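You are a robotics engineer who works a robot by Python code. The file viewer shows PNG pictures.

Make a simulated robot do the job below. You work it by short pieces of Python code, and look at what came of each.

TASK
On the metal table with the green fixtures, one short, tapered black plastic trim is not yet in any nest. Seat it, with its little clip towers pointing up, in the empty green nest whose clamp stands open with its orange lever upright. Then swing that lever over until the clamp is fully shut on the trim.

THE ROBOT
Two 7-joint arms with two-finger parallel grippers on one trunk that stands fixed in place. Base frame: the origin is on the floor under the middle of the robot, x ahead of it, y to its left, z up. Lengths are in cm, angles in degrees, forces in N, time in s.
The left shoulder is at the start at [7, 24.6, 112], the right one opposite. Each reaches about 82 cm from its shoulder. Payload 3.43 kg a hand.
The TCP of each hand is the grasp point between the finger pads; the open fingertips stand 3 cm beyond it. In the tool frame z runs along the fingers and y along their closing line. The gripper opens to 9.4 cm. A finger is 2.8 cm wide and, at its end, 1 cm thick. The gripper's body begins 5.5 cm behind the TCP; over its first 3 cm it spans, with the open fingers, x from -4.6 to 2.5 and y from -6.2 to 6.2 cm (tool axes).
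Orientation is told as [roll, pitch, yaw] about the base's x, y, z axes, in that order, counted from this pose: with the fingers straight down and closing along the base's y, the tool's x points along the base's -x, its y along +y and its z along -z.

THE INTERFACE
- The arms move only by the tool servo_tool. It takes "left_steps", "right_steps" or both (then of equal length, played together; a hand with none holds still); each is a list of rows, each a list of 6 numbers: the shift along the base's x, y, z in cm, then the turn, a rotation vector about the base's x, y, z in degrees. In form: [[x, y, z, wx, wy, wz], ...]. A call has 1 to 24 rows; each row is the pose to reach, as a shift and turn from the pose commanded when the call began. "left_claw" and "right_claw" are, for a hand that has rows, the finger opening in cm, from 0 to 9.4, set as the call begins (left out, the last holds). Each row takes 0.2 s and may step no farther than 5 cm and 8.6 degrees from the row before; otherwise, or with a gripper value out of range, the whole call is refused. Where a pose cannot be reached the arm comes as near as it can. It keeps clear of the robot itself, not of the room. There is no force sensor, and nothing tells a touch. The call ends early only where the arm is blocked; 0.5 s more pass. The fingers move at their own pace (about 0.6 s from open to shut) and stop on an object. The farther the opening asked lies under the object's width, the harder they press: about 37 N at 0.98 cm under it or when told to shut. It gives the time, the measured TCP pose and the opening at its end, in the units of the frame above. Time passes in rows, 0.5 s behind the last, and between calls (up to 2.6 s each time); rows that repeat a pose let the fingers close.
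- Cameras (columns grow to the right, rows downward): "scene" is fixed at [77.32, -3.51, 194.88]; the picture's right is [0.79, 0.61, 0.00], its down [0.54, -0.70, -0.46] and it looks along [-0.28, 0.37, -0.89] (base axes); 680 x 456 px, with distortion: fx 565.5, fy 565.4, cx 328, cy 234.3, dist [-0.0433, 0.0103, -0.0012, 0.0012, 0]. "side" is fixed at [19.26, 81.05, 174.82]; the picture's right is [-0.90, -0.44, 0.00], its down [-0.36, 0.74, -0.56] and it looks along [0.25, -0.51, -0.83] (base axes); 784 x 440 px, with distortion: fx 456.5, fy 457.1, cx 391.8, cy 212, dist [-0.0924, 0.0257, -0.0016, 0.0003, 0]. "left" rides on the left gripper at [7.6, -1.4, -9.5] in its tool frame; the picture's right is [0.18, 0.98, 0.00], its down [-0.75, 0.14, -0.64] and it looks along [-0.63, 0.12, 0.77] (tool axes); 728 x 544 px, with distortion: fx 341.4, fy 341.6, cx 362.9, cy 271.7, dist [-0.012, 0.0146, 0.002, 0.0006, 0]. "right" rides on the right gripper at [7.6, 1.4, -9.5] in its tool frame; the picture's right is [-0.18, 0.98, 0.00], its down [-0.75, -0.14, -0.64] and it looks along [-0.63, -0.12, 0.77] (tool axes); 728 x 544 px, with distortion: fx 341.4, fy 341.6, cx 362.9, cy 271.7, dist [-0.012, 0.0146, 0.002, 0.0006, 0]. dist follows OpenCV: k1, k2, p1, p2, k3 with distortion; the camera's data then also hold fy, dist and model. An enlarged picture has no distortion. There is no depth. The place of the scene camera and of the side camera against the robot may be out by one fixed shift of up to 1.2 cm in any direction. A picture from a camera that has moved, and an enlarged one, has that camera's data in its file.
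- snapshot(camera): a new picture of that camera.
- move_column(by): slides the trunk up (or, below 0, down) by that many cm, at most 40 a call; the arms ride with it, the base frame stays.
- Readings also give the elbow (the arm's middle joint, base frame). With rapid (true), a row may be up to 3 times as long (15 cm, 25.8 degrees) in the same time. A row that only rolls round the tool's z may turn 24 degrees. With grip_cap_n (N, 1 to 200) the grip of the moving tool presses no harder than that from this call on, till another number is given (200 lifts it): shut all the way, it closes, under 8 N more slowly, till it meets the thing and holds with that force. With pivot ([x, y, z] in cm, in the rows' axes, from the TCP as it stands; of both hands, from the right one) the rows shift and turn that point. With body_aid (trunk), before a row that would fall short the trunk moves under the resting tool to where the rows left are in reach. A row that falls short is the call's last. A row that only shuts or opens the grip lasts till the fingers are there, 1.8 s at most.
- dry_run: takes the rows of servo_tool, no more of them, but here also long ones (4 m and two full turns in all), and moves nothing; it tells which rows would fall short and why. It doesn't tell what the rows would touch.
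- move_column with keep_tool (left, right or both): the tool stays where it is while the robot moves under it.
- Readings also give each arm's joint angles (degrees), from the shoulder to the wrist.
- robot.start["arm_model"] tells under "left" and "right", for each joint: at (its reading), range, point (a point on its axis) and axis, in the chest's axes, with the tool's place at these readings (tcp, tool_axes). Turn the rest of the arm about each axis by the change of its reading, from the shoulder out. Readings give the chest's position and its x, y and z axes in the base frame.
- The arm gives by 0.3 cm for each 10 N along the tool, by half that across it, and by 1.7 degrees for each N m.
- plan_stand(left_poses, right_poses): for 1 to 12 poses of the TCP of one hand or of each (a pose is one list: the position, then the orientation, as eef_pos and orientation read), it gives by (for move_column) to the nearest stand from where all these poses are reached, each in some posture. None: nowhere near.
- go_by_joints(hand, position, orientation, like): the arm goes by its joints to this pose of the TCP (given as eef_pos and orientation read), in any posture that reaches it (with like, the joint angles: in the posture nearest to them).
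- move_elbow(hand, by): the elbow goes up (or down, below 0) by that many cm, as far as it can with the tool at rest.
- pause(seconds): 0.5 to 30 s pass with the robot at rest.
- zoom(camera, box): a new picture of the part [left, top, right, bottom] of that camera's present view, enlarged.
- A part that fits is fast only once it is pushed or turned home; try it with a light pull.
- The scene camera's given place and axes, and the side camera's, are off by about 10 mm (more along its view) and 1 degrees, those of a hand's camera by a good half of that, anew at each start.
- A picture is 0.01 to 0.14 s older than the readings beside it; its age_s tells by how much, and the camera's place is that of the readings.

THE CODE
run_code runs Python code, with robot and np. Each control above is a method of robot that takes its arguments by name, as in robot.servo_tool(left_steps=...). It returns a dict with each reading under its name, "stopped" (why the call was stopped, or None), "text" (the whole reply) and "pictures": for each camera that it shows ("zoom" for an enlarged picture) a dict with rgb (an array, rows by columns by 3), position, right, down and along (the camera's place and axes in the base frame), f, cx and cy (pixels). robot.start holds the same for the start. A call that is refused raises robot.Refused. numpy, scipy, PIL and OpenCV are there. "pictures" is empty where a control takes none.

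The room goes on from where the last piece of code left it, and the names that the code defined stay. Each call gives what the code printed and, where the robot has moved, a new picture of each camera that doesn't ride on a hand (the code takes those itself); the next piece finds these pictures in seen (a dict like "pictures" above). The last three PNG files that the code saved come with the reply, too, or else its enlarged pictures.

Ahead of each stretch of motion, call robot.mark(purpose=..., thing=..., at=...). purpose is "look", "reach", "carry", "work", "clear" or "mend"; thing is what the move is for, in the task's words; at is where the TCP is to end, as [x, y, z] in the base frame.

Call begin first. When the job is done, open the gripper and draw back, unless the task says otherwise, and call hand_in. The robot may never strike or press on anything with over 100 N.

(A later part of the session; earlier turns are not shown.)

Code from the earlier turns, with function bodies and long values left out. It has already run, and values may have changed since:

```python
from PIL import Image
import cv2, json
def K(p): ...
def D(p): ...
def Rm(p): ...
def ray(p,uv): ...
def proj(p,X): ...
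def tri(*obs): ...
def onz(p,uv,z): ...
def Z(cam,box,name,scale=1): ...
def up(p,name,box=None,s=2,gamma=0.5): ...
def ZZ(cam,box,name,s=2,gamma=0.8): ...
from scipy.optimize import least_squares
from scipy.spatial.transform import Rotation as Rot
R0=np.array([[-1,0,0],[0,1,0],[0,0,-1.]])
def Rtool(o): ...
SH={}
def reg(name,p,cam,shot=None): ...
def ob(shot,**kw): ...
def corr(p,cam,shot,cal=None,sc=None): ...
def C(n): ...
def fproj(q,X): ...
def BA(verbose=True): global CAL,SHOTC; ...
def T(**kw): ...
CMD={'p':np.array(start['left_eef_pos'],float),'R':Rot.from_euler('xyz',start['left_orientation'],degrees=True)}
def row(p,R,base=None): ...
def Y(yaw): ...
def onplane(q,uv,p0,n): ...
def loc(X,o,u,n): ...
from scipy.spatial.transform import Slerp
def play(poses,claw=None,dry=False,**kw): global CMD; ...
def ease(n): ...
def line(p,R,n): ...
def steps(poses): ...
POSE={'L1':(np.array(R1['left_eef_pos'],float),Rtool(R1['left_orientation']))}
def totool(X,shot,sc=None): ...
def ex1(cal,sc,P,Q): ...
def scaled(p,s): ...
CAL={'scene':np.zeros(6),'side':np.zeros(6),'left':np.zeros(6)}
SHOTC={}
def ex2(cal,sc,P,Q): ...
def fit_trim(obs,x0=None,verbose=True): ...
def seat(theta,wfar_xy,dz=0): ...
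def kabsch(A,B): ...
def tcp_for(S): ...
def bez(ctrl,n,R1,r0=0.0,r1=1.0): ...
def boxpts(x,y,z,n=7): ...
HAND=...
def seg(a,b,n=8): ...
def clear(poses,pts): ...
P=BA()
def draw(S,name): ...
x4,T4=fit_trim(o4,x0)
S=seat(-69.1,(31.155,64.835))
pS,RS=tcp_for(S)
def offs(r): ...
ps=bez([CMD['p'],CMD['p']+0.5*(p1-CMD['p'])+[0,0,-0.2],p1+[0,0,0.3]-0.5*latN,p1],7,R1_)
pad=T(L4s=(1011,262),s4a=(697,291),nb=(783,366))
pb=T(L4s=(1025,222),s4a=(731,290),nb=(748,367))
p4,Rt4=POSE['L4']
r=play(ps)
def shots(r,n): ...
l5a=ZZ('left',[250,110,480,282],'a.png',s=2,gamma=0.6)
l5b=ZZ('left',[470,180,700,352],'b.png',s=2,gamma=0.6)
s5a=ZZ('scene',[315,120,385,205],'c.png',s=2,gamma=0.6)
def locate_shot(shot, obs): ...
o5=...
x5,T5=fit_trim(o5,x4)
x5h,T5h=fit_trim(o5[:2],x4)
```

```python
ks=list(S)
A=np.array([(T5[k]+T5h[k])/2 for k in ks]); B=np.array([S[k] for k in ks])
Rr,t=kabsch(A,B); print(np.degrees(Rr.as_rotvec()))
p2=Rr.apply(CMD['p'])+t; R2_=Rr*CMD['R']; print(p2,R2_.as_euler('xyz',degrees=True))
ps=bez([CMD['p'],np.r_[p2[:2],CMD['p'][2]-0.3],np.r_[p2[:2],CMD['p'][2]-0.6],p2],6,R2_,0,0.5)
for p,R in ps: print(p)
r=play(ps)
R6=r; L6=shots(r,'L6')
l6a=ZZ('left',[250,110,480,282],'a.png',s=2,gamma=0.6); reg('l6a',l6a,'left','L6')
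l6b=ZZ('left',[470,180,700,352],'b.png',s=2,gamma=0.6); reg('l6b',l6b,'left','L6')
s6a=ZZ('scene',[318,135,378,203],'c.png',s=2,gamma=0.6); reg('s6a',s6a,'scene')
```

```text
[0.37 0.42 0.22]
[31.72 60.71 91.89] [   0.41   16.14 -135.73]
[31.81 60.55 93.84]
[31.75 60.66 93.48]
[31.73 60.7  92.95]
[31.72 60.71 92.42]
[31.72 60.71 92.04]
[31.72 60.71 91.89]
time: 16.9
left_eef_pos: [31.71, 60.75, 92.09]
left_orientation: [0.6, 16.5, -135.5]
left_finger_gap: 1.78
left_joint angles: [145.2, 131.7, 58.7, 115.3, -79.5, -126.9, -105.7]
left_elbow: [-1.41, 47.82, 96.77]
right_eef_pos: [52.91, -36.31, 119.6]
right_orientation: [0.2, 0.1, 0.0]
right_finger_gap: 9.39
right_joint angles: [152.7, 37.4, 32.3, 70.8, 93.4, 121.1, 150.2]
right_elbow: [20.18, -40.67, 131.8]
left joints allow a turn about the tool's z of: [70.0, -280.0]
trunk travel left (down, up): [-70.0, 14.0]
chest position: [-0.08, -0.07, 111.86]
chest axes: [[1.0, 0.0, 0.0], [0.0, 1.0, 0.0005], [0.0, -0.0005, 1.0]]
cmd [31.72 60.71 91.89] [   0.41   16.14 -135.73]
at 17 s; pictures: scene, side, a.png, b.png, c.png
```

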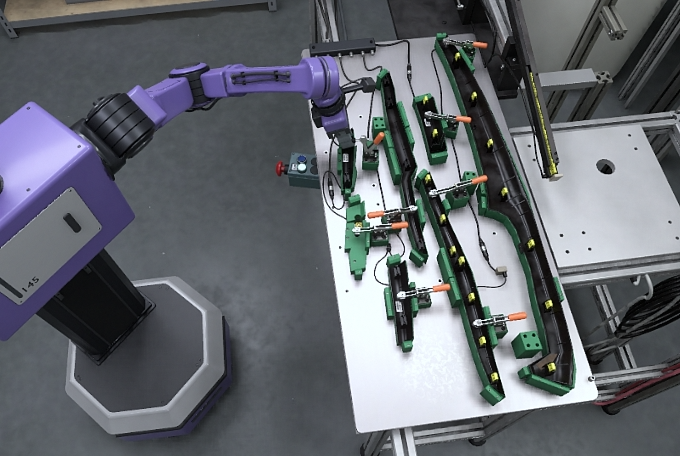

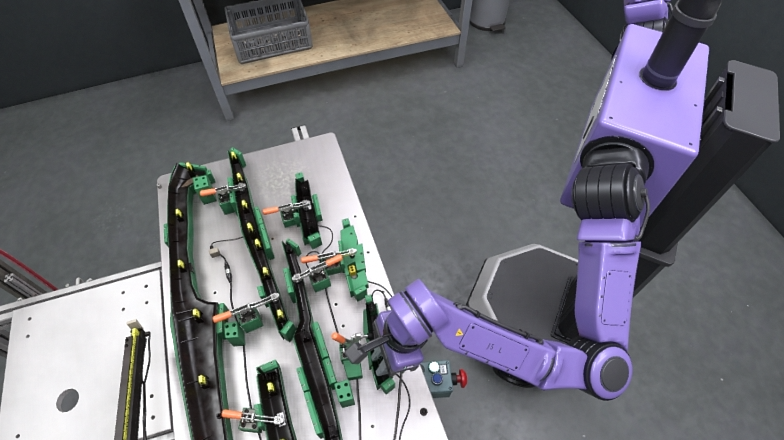

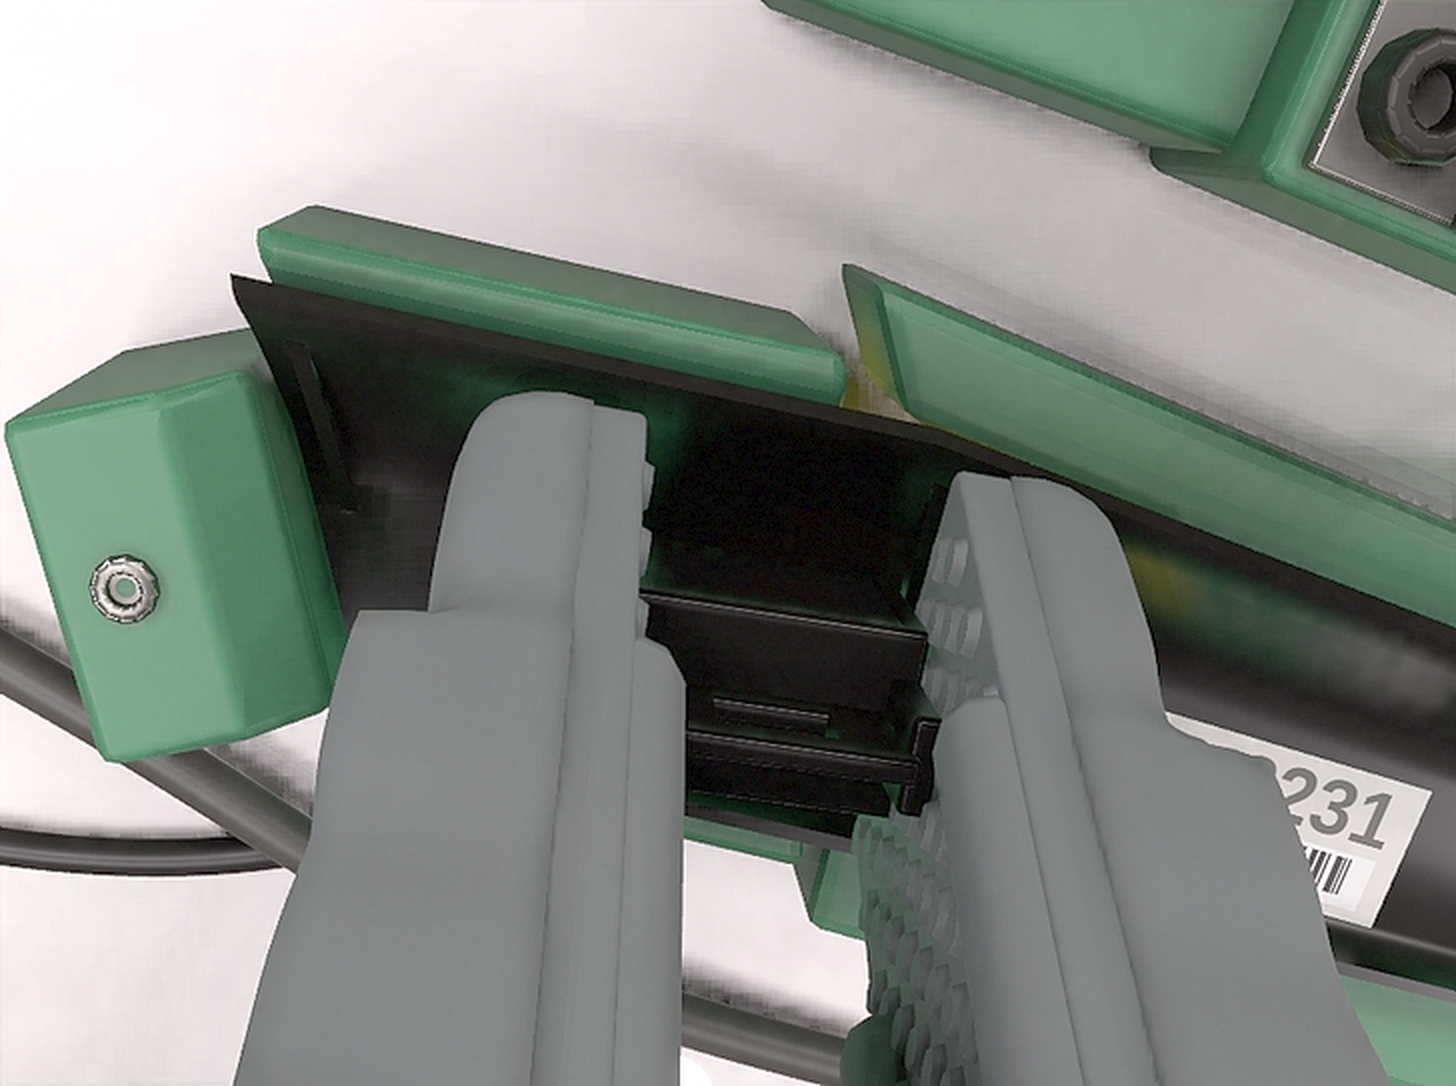

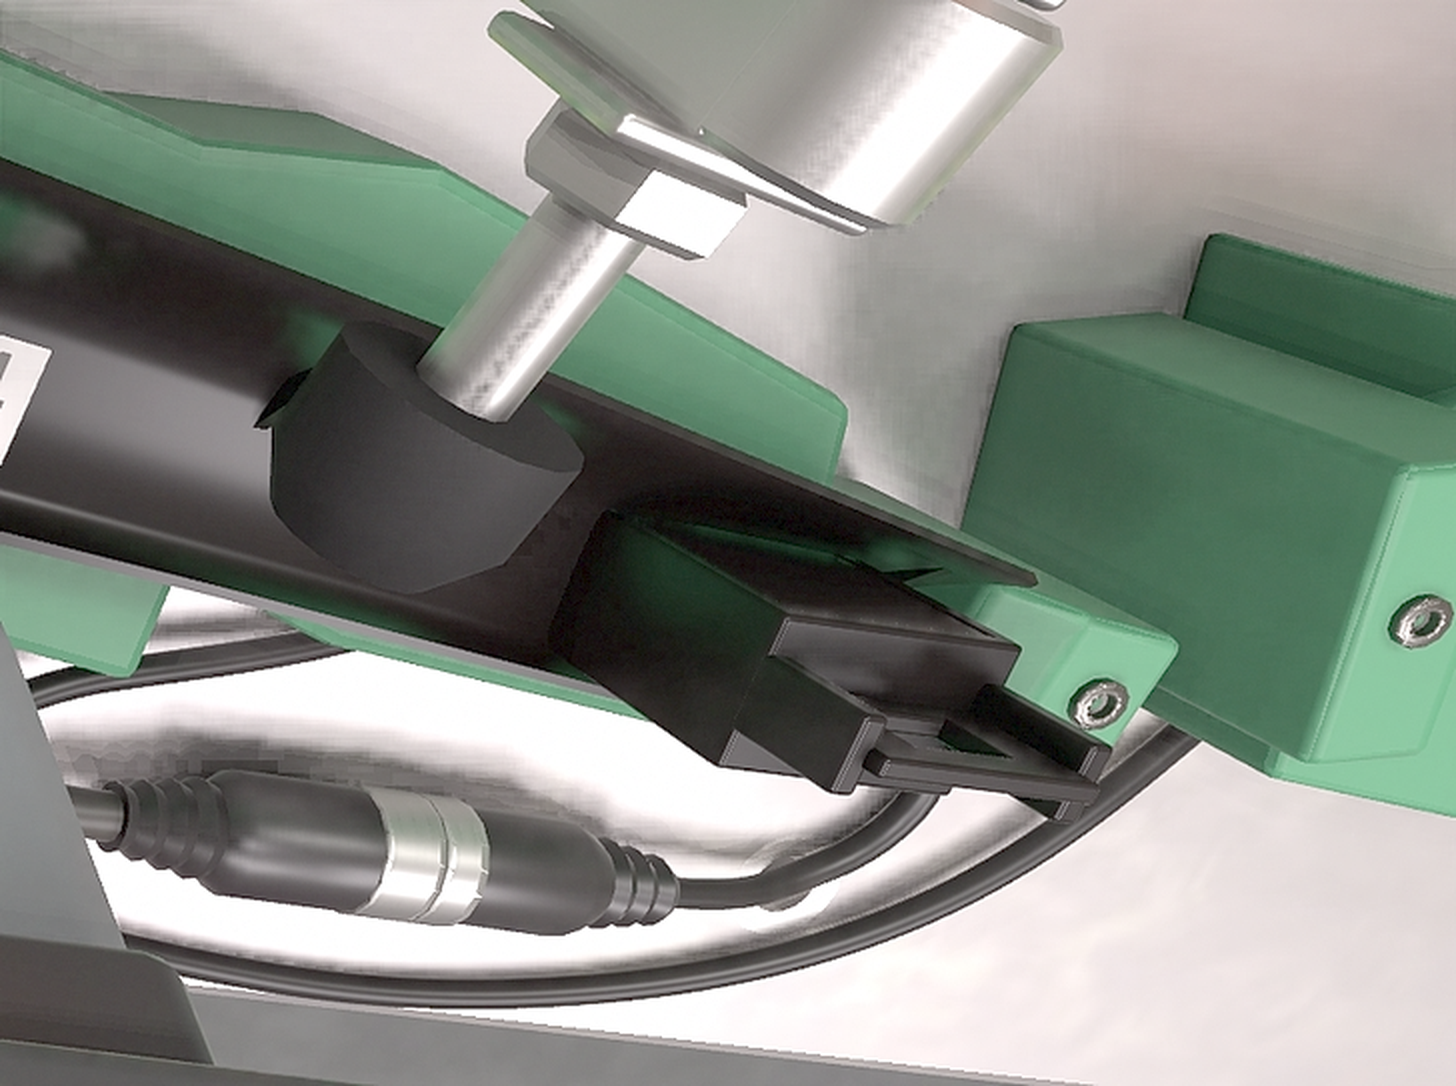

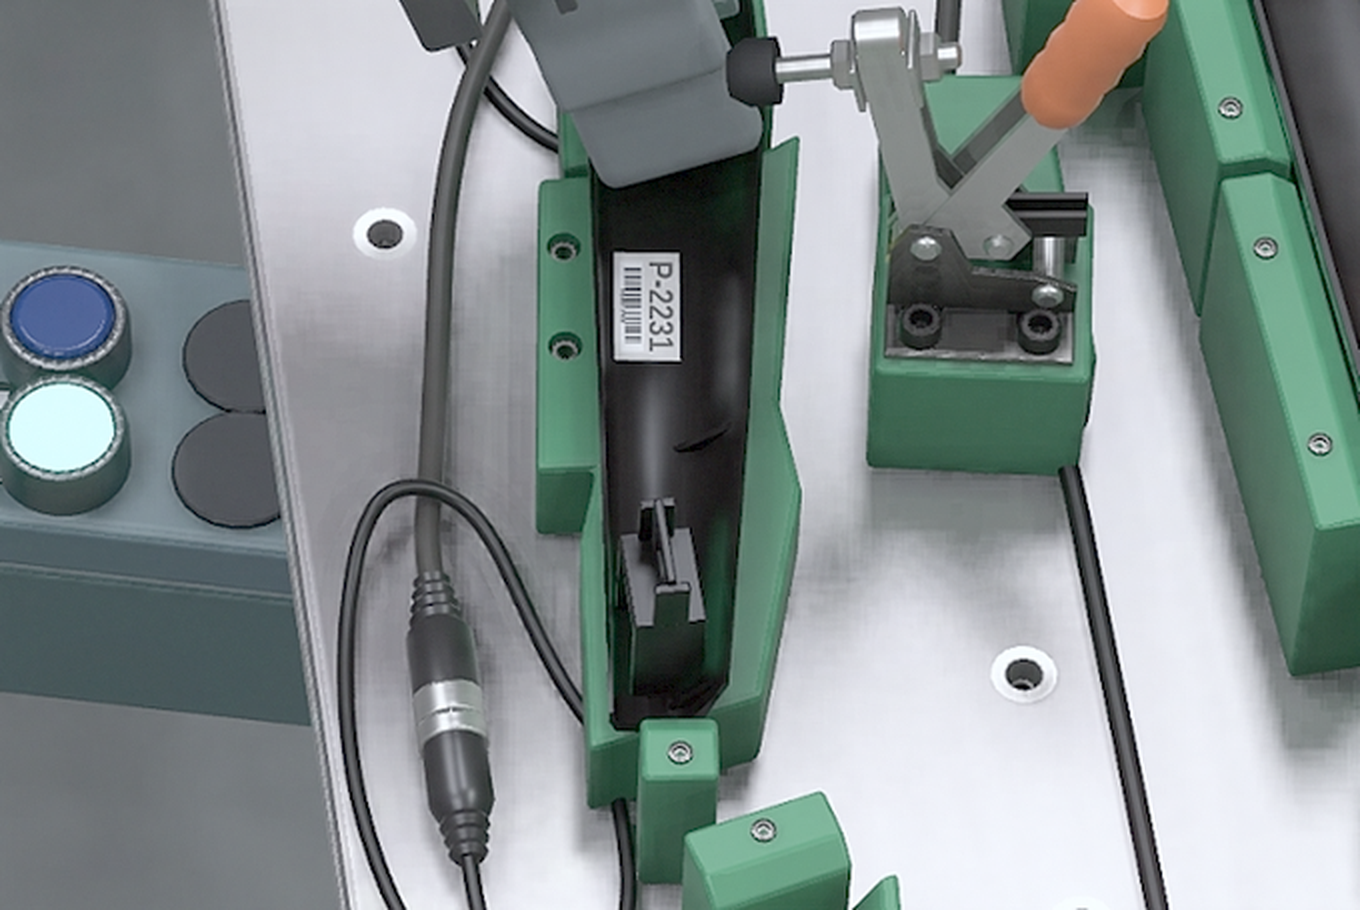

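```python
locate_shot('L6',[('l6a',dict(stop_big=(124,589),lipW=(260,233),lipN=(843,356),tip=(878,281))),('l6b',dict(stopB_big=(1421,621),narrowR=(846,402),stop_small=(1101,703)))])
o6=[('l6a',o5[0][1]),('l6b',o5[1][1]),
('s6a',dict(lab1=(679,253),lab2=(680,361),lab3=(614,361),lab4=(612,252),dn2=(704,621),dn1=(690,532)))]
x6,T6=fit_trim(o6,x5); x6h,T6h=fit_trim(o6[:2],x5)
for k in ['w_far','bend','n_far','n_near','w_near','lab1','tc']: print(k,T6[k]-S[k],T6h[k]-S[k])
for k in ['lab2','lab3']: print(k,T(l6a=o6[0][1][k],s6a=o6[2][1][k]),S[k])
print('dn',T(l6b=o6[1][1]['dn2'],s6a=(704,621)),S['dn2'])
s6b=ZZ('side',[360,345,410,400],'a.png',s=2,gamma=0.6); reg('s6b',s6b,'side')
s6c=ZZ('side',[352,285,402,335],'b.png',s=2,gamma=0.6); reg('s6c',s6c,'side')
```

```text
before [ 0.06 -0.04  0.08 -0.04  0.08  0.02  0.12  0.01  0.24 -0.02  0.17  0.02
  0.17  0.01]
shot [ 0.05 -0.01  0.04 -0.09 -0.09  0.03] after [-0.02 -0.03  0.   -0.02 -0.01  0.04  0.03  0.03  0.02 -0.03  0.    0.02
 -0.02 -0.  ]
fit [-35.32  41.72   2.22   0.52   0.48 -68.84] rms 0.033819681262047444
   tn1 (873, 719) [0.12 0.04]
   tn2 (1101, 747) [0.09 0.04]
fit [-35.34  41.7    2.02   0.24  -0.33 -68.76] rms 0.03004048979708767
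w_far [-0.05  0.13  0.21] [-0.05  0.08 -0.03]
bend [-0.03  0.15  0.17] [-0.03  0.1  -0.02]
n_far [0.01 0.17 0.04] [0.03 0.14 0.03]
n_near [0.02 0.18 0.03] [0.04 0.13 0.02]
w_near [-0.04  0.13  0.18] [-0.03  0.07 -0.04]
lab1 [-0.02  0.16  0.14] [-0.01  0.1  -0.01]
tc [-0.03  0.11  0.17] [-0.05  0.09 -0.03]
lab2 (array([35.65, 57.2 , 88.17]), [0.02, 0.02]) [35.67 57.03 88.04]
lab3 (array([34.78, 56.52, 88.18]), [0.01, 0.01]) [34.79 56.36 88.04]
dn (array([39.84, 52.17, 90.19]), [0.0, 0.0]) [39.83 52.02 90.14]
at 17 s; pictures: a.png, b.png
```

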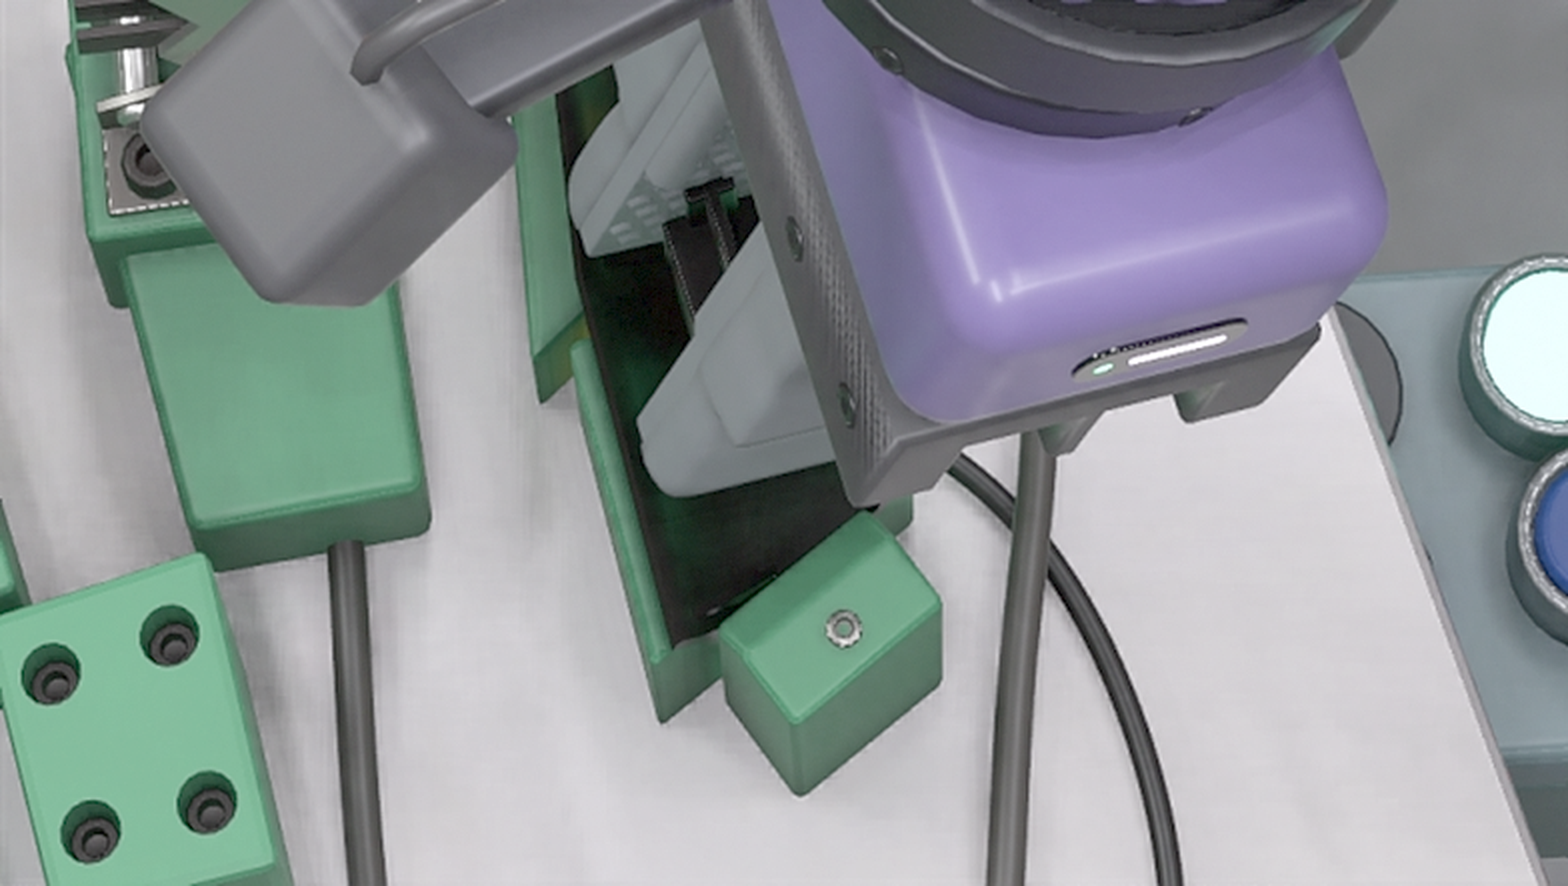

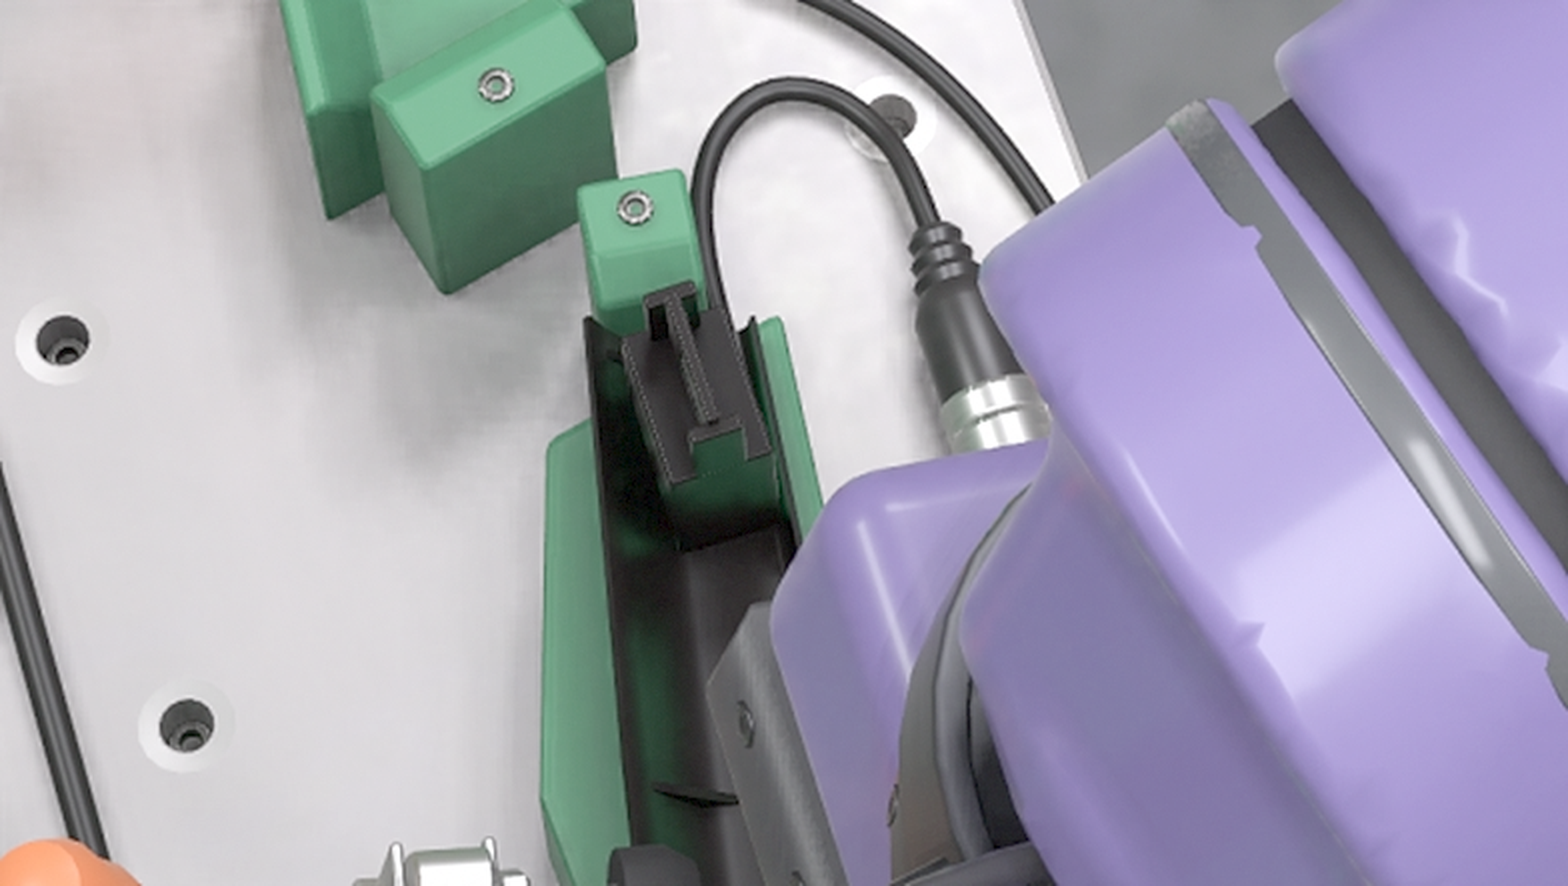

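```python
uA=P['cs2']-P['cs1']; uA[2]=0; uA/=np.linalg.norm(uA); nA=np.array([-uA[1],uA[0],0]); oA=P['cs1'].copy()
LA=lambda X: loc(X,oA,uA,nA)
print(oA,np.degrees(np.arctan2(uA[1],uA[0])))
for k in ['piv_arm','piv_link','piv_h','lever']: print(k,LA(P[k]))
print('grip bottom',LA(T(s5a=(957,243),nb=(548,400),nc=(922,878))[0]))
print('arm top',LA(T(s5a=(818,178),nb=(672,352),nc=(965,706))[0]))
print('spindle end',LA(T(s5a=(882,205),nb=(616,375),nc=(945,790))[0]))
print('pad',LA(pad[0]),LA(pb[0]))
la=ZZ('scene',[350,125,395,175],'a.png',s=2,gamma=0.7); reg('la',la,'scene')
# rectify onto the clamp's middle plane, open clamp and shut neighbour
def rect(q,o,u,n,off,name,ur=(-5,9),zr=(-2,9),sc=90):
    U,Zz=np.meshgrid(np.arange(ur[0],ur[1],1/sc),np.arange(zr[1],zr[0],-1/sc))
    X=o+U[...,None]*u+off*n+Zz[...,None]*np.array([0,0,1.])
    c=(X-q['position'])@np.array([q['right'],q['down'],q['along']]).T
    im=cv2.remap(q['rgb'],(q['f']*c[...,0]/c[...,2]+q['cx']).astype(np.float32),(q['f']*c[...,1]/c[...,2]+q['cy']).astype(np.float32),cv2.INTER_LINEAR)
    for a in range(ur[0],ur[1]): 
        x=int((a-ur[0])*sc); cv2.line(im,(x,0),(x,im.shape[0]),(0,0,255),1); cv2.putText(im,str(a),(x+2,15),0,0.5,(255,0,0),2)
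    for a in range(zr[0],zr[1]): 
        y=int((zr[1]-a)*sc); cv2.line(im,(0,y),(im.shape[1],y),(0,0,255),1); cv2.putText(im,str(a),(2,y-2),0,0.5,(255,0,0),2)
    Image.fromarray(im).save(name)
rect(C('na'),oA,uA,nA,0.75,'b.png')
uB=P['Bcs2']-P['Bcs1']; uB[2]=0; uB/=np.linalg.norm(uB); nB=np.array([-uB[1],uB[0],0])
rect(C('ca'),P['Bcs1'],uB,nB,0.75,'c.png')
```

```text
[38.82 59.65 89.28] 35.063696416249044
piv_arm [0.05 0.5  1.44]
piv_link [2.16 0.44 0.31]
piv_h [1.25 0.63 1.37]
lever [3.01 1.13 7.73]
grip bottom [1.93 1.13 4.81]
arm top [-1.06  1.14  6.61]
spindle end [0.3  1.16 5.82]
pad [-3.35  1.22  5.15] [-2.62  1.23  5.18]
at 17 s; pictures: a.png, b.png, c.png
```

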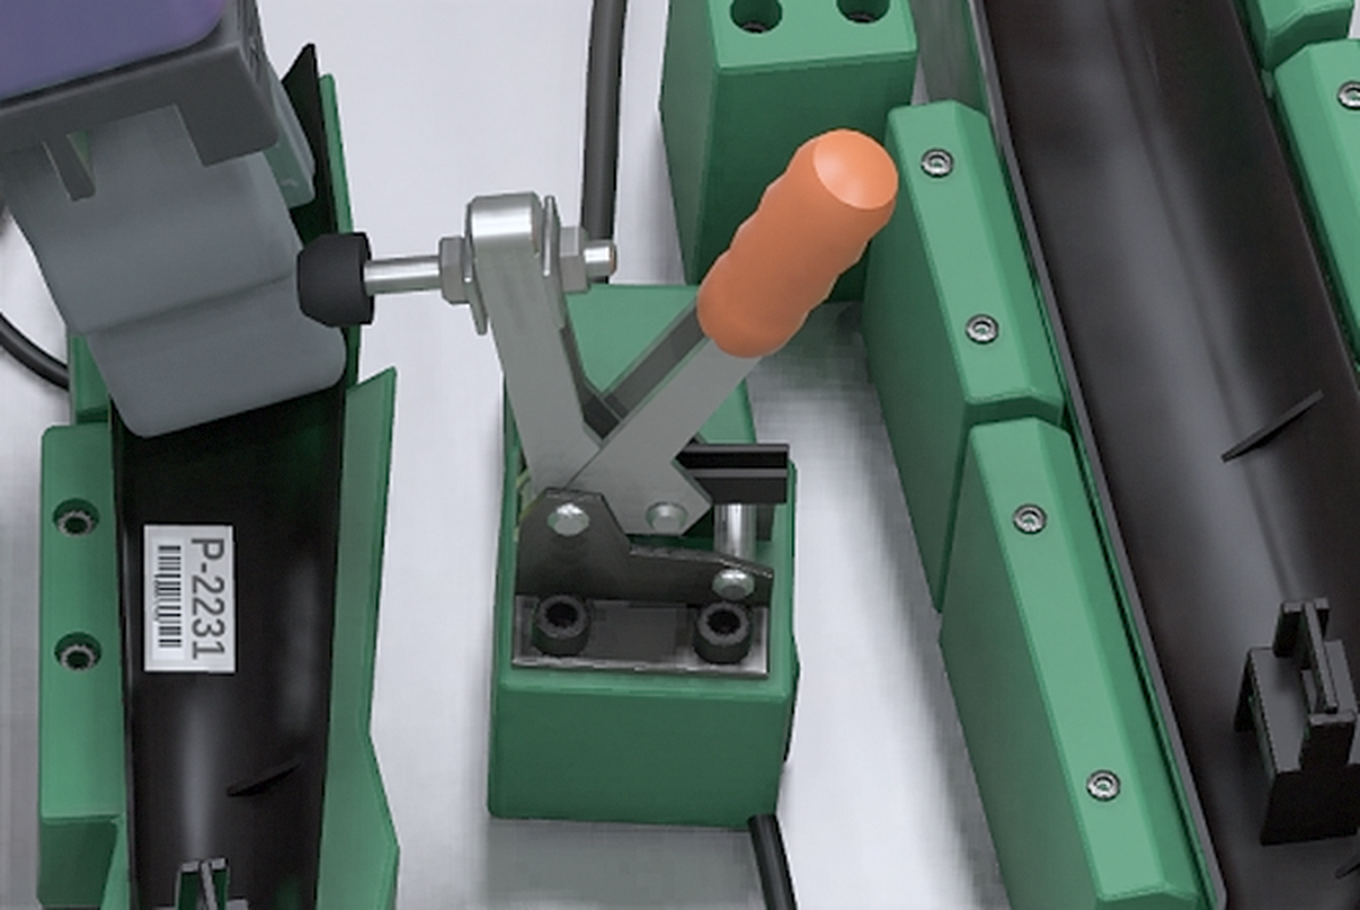

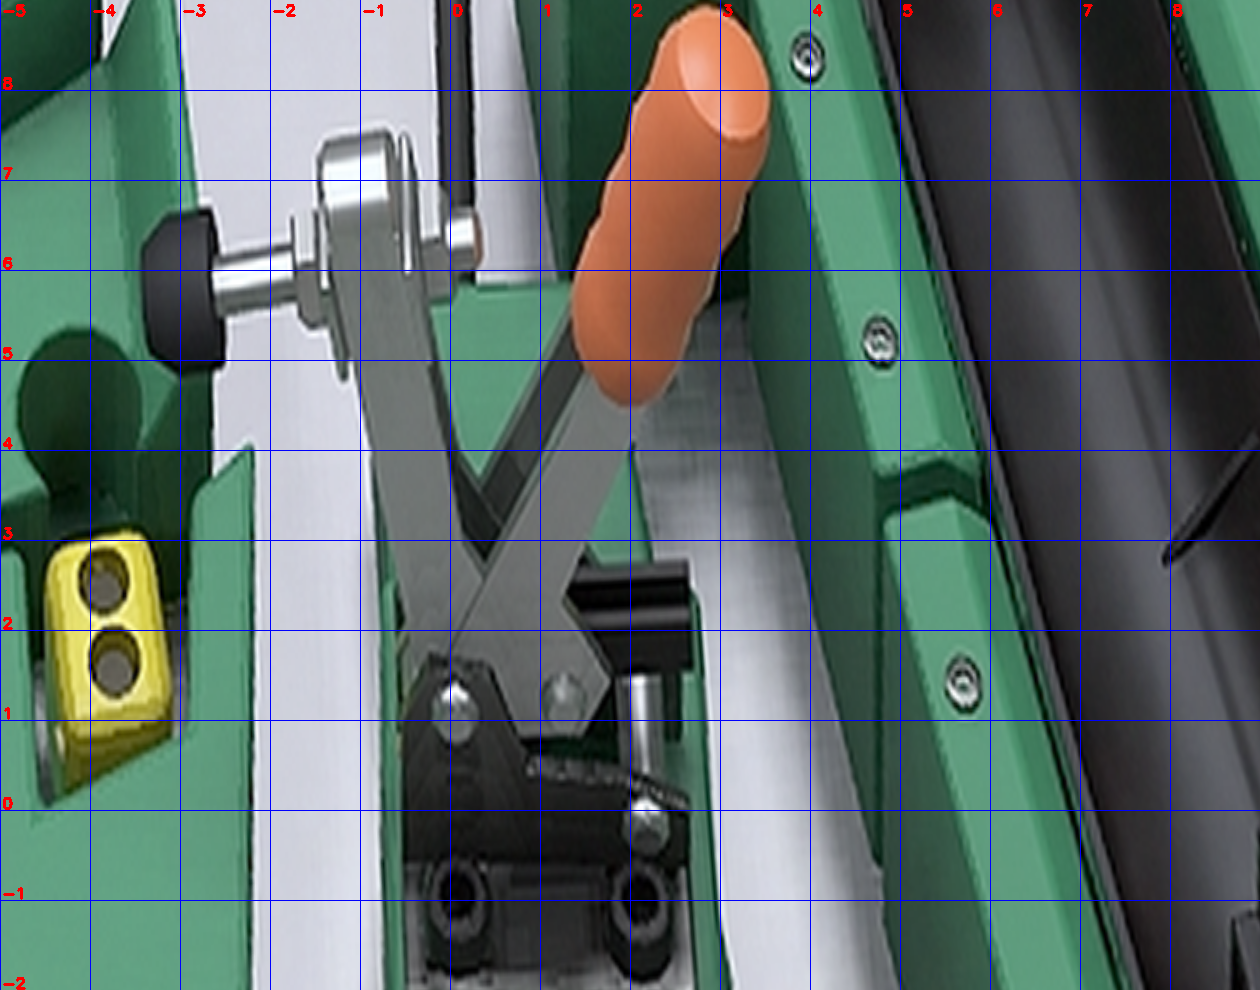

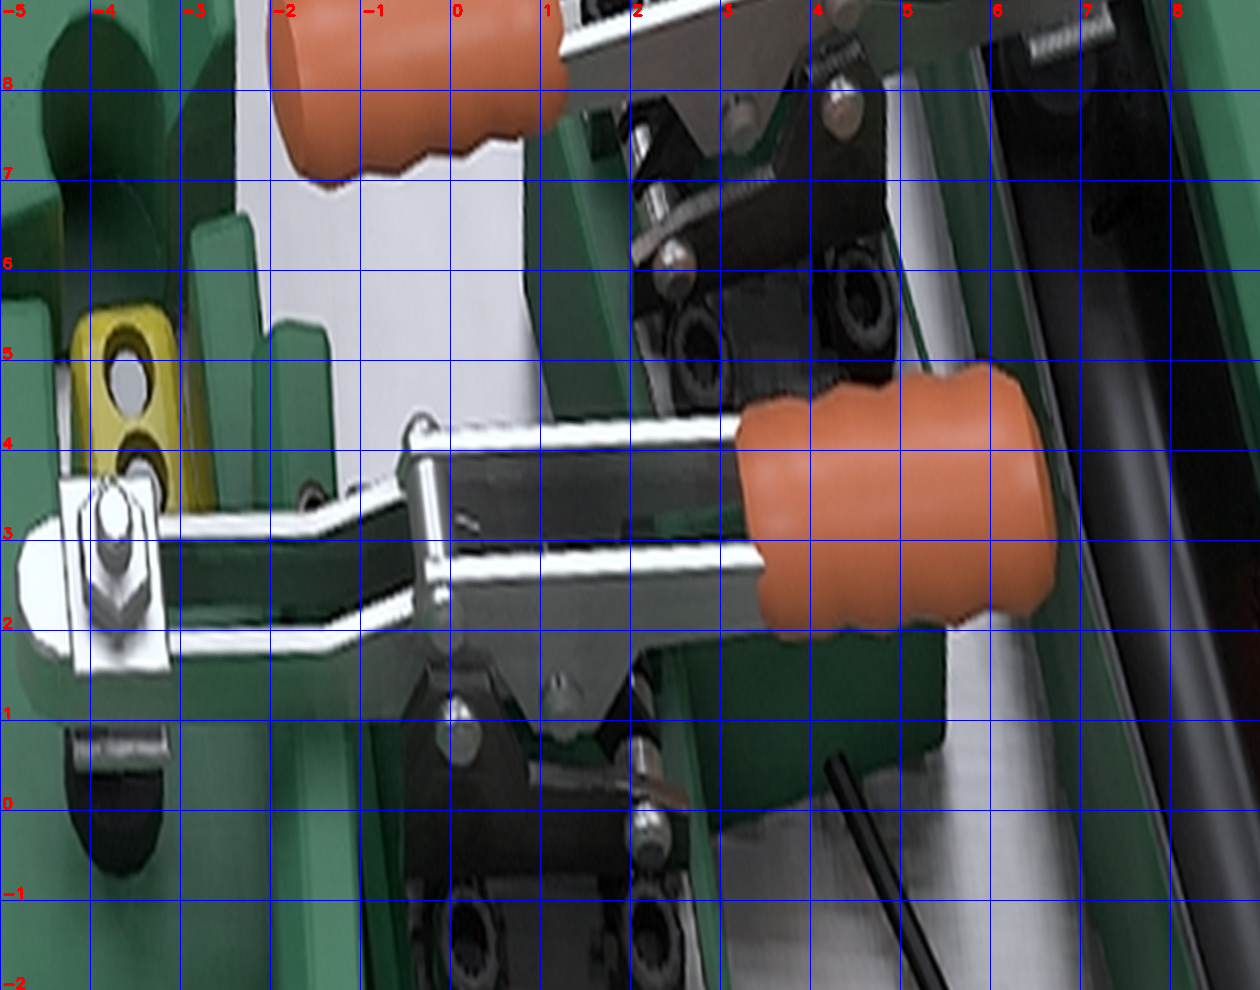

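```python
p3=CMD['p']+np.array([0.02,-0.07,-0.15]); Rs=CMD['R']
r=play([(p3,Rs)])
robot.mark(purpose='clear',thing='short tapered black plastic trim',at=[30.9,59.9,100.0])
tz=(Rs.as_matrix()@R0)[:,2]
pe=np.array([30.9,59.9,100.0])
Re=Slerp([0,1],Rot.concatenate([Rs,Y(-145)]))(0.35)
ps=[(p3,Rs)]*2+bez([p3,p3-3.5*tz,pe-[0,0,2.5],pe],7,Re,0.55,1.0)
for (p,R),a in zip(ps,clear(ps,HAND)): print(p,a)
print(steps(ps))
r=play(ps,claw=2.55)
R7=r; L7=shots(r,'L7')
up(L7,'a.png',s=2,gamma=0.7)
s7a=ZZ('scene',[318,120,385,203],'b.png',s=2,gamma=0.6); reg('s7a',s7a,'scene')
s7b=ZZ('side',[345,295,410,400],'c.png',s=2,gamma=0.6); reg('s7b',s7b,'side')
```

```text
time: 17.2
left_eef_pos: [31.7, 60.75, 92.09]
left_orientation: [0.5, 16.6, -135.5]
left_finger_gap: 1.78
left_joint angles: [145.2, 131.7, 58.7, 115.4, -79.6, -126.8, -105.8]
left_elbow: [-1.55, 48.03, 97.02]
right_eef_pos: [52.89, -36.3, 119.61]
right_orientation: [0.2, 0.1, 0.1]
right_finger_gap: 9.39
right_joint angles: [152.7, 37.4, 32.3, 70.8, 93.4, 121.1, 150.2]
right_elbow: [20.18, -40.67, 131.8]
left joints allow a turn about the tool's z of: [70.0, -280.0]
trunk travel left (down, up): [-70.0, 14.0]
chest position: [-0.11, -0.06, 111.86]
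chest axes: [[1.0, 0.0, 0.0002], [0.0, 1.0, 0.0004], [-0.0002, -0.0004, 1.0]]
cmd [31.74 60.64 91.74] [   0.41   16.14 -135.73]
[31.74 60.64 91.74] (1.0, 88.5)
[31.74 60.64 91.74] (1.0, 88.5)
[31.66 60.56 92.14] (1.3, 88.9)
[31.45 60.37 93.27] (1.1, 90.0)
[31.2  60.14 94.91] (1.2, 91.6)
[31.01 59.98 96.75] (0.8, 93.5)
[30.92 59.91 98.43] (1.7, 95.2)
[30.9  59.9  99.59] (2.7, 96.4)
[ 30.9  59.9 100. ] (3.1, 96.8)
(np.float64(1.860564168288775), np.float64(2.895371436287289))
time: 19.6
left_eef_pos: [30.87, 59.89, 99.99]
left_orientation: [-0.1, 10.4, -139.0]
left_finger_gap: 2.58
left_joint angles: [134.0, 119.5, 73.4, 112.4, -52.4, -141.6, -93.2]
left_elbow: [-1.09, 51.09, 102.94]
right_eef_pos: [52.92, -36.26, 119.59]
right_orientation: [0.2, 0.1, 0.1]
right_finger_gap: 9.39
right_joint angles: [152.6, 37.5, 32.3, 71.0, 93.4, 120.9, 150.4]
right_elbow: [20.17, -40.91, 131.82]
left joints allow a turn about the tool's z of: [90.0, -280.0]
trunk travel left (down, up): [-70.0, 14.0]
chest position: [0.1, 0.11, 112.04]
chest axes: [[1.0, 0.0, -0.0001], [0.0, 1.0, 0.0], [0.0001, 0.0, 1.0]]
cmd [ 30.9  59.9 100. ] [  -0.04   10.5  -139.04]
at 20 s; pictures: scene, side, a.png, b.png, c.png
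```

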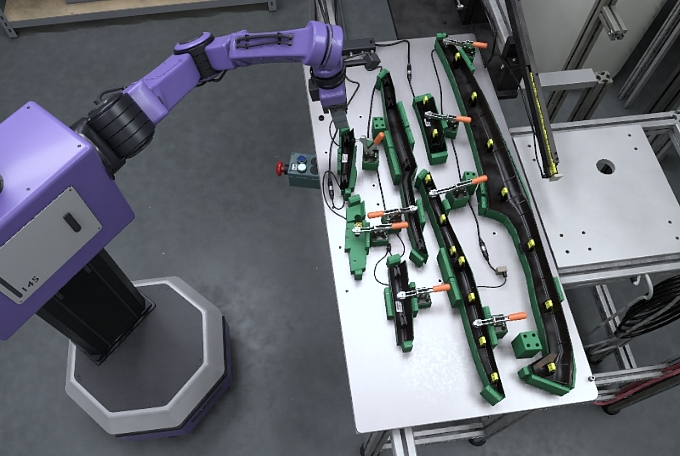

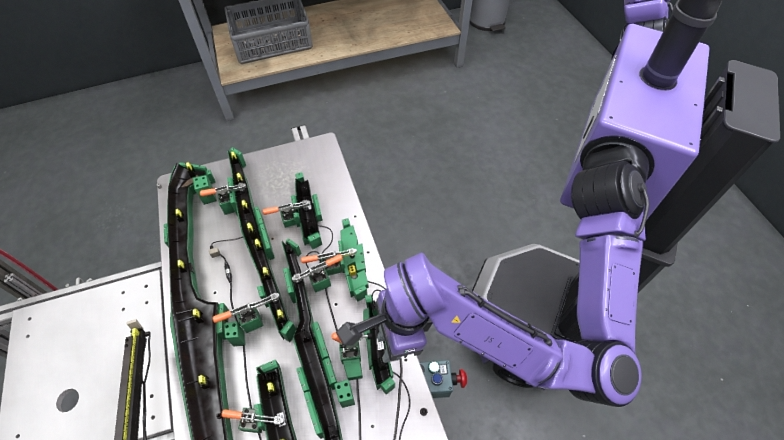

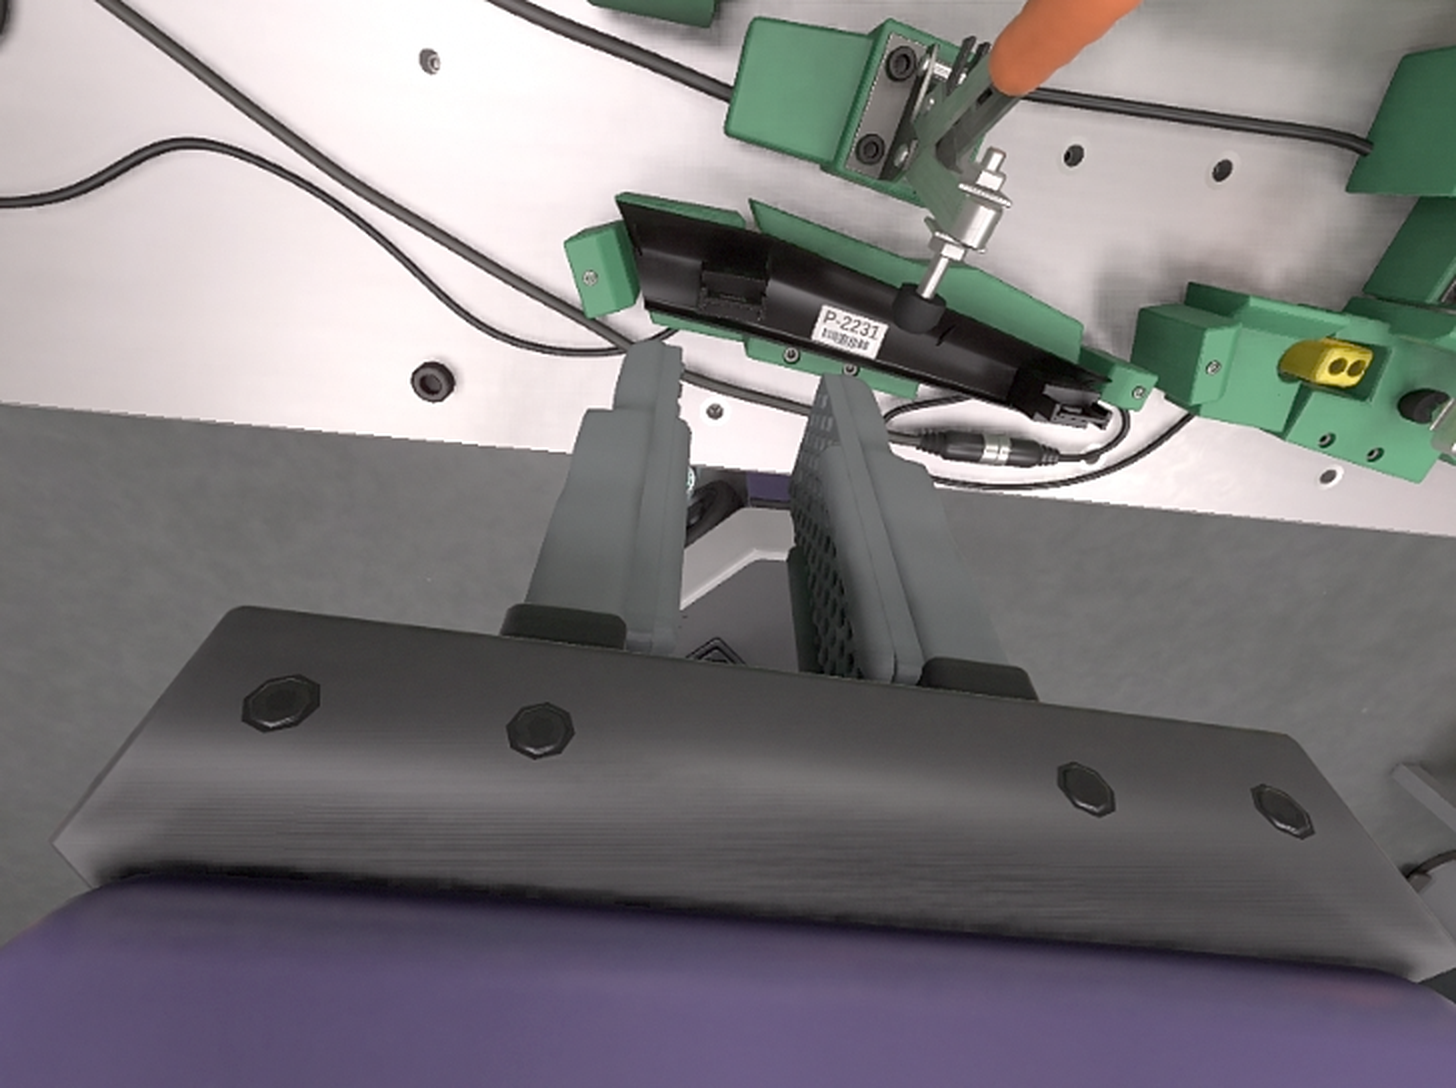

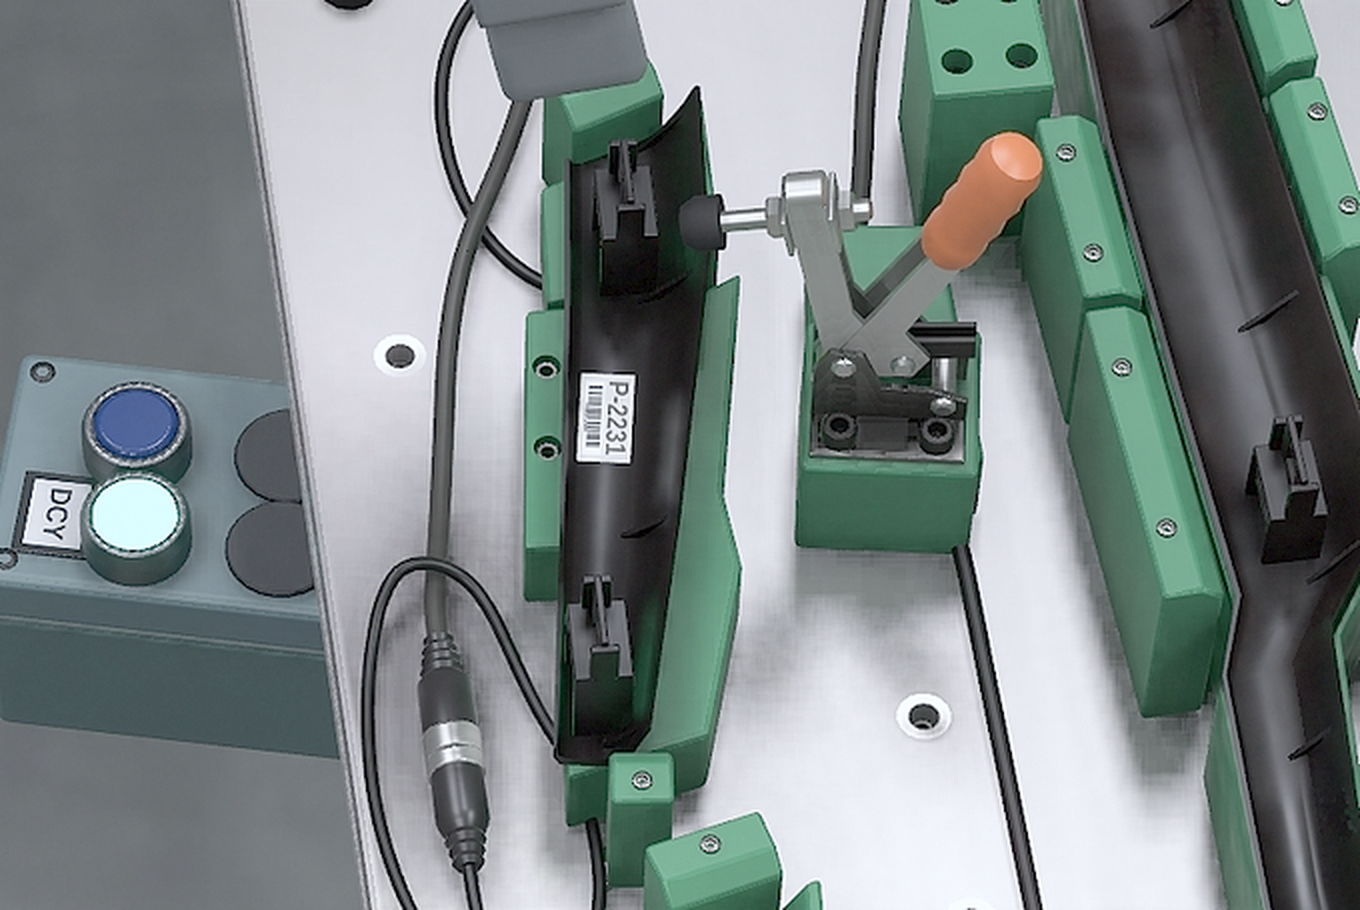

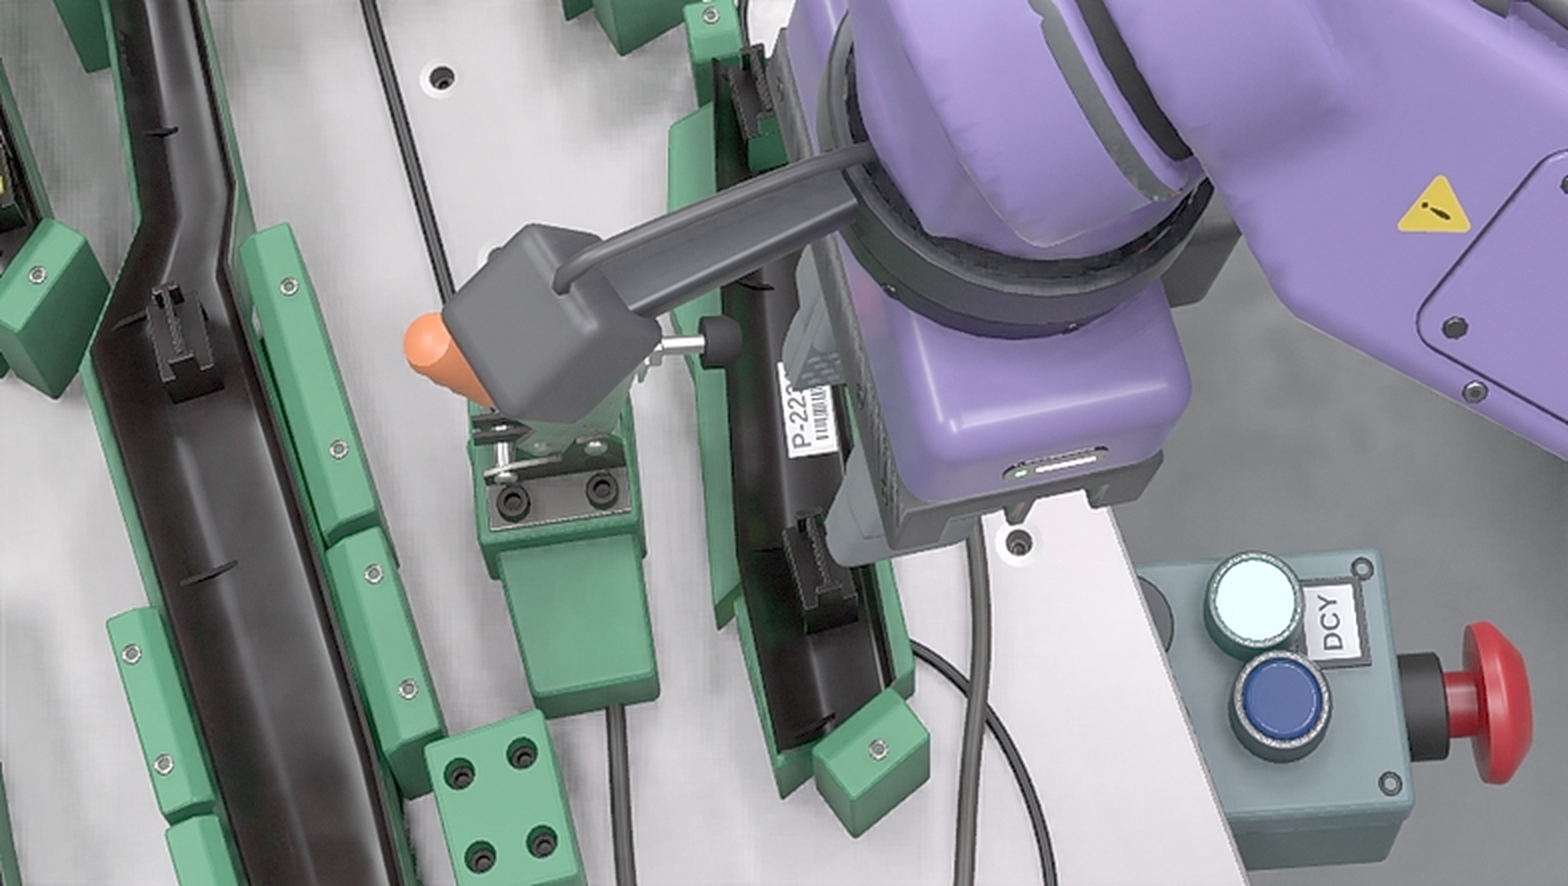

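```python
l7a=ZZ('left',[270,80,450,200],'a.png',s=2,gamma=0.6); reg('l7a',l7a,'left','L7')
l7b=ZZ('left',[450,125,620,245],'b.png',s=2,gamma=0.6); reg('l7b',l7b,'left','L7')
s7c=ZZ('scene',[328,165,368,200],'c.png',s=2,gamma=0.6); reg('s7c',s7c,'scene')
```

```text
at 20 s; pictures: a.png, b.png, c.png
```

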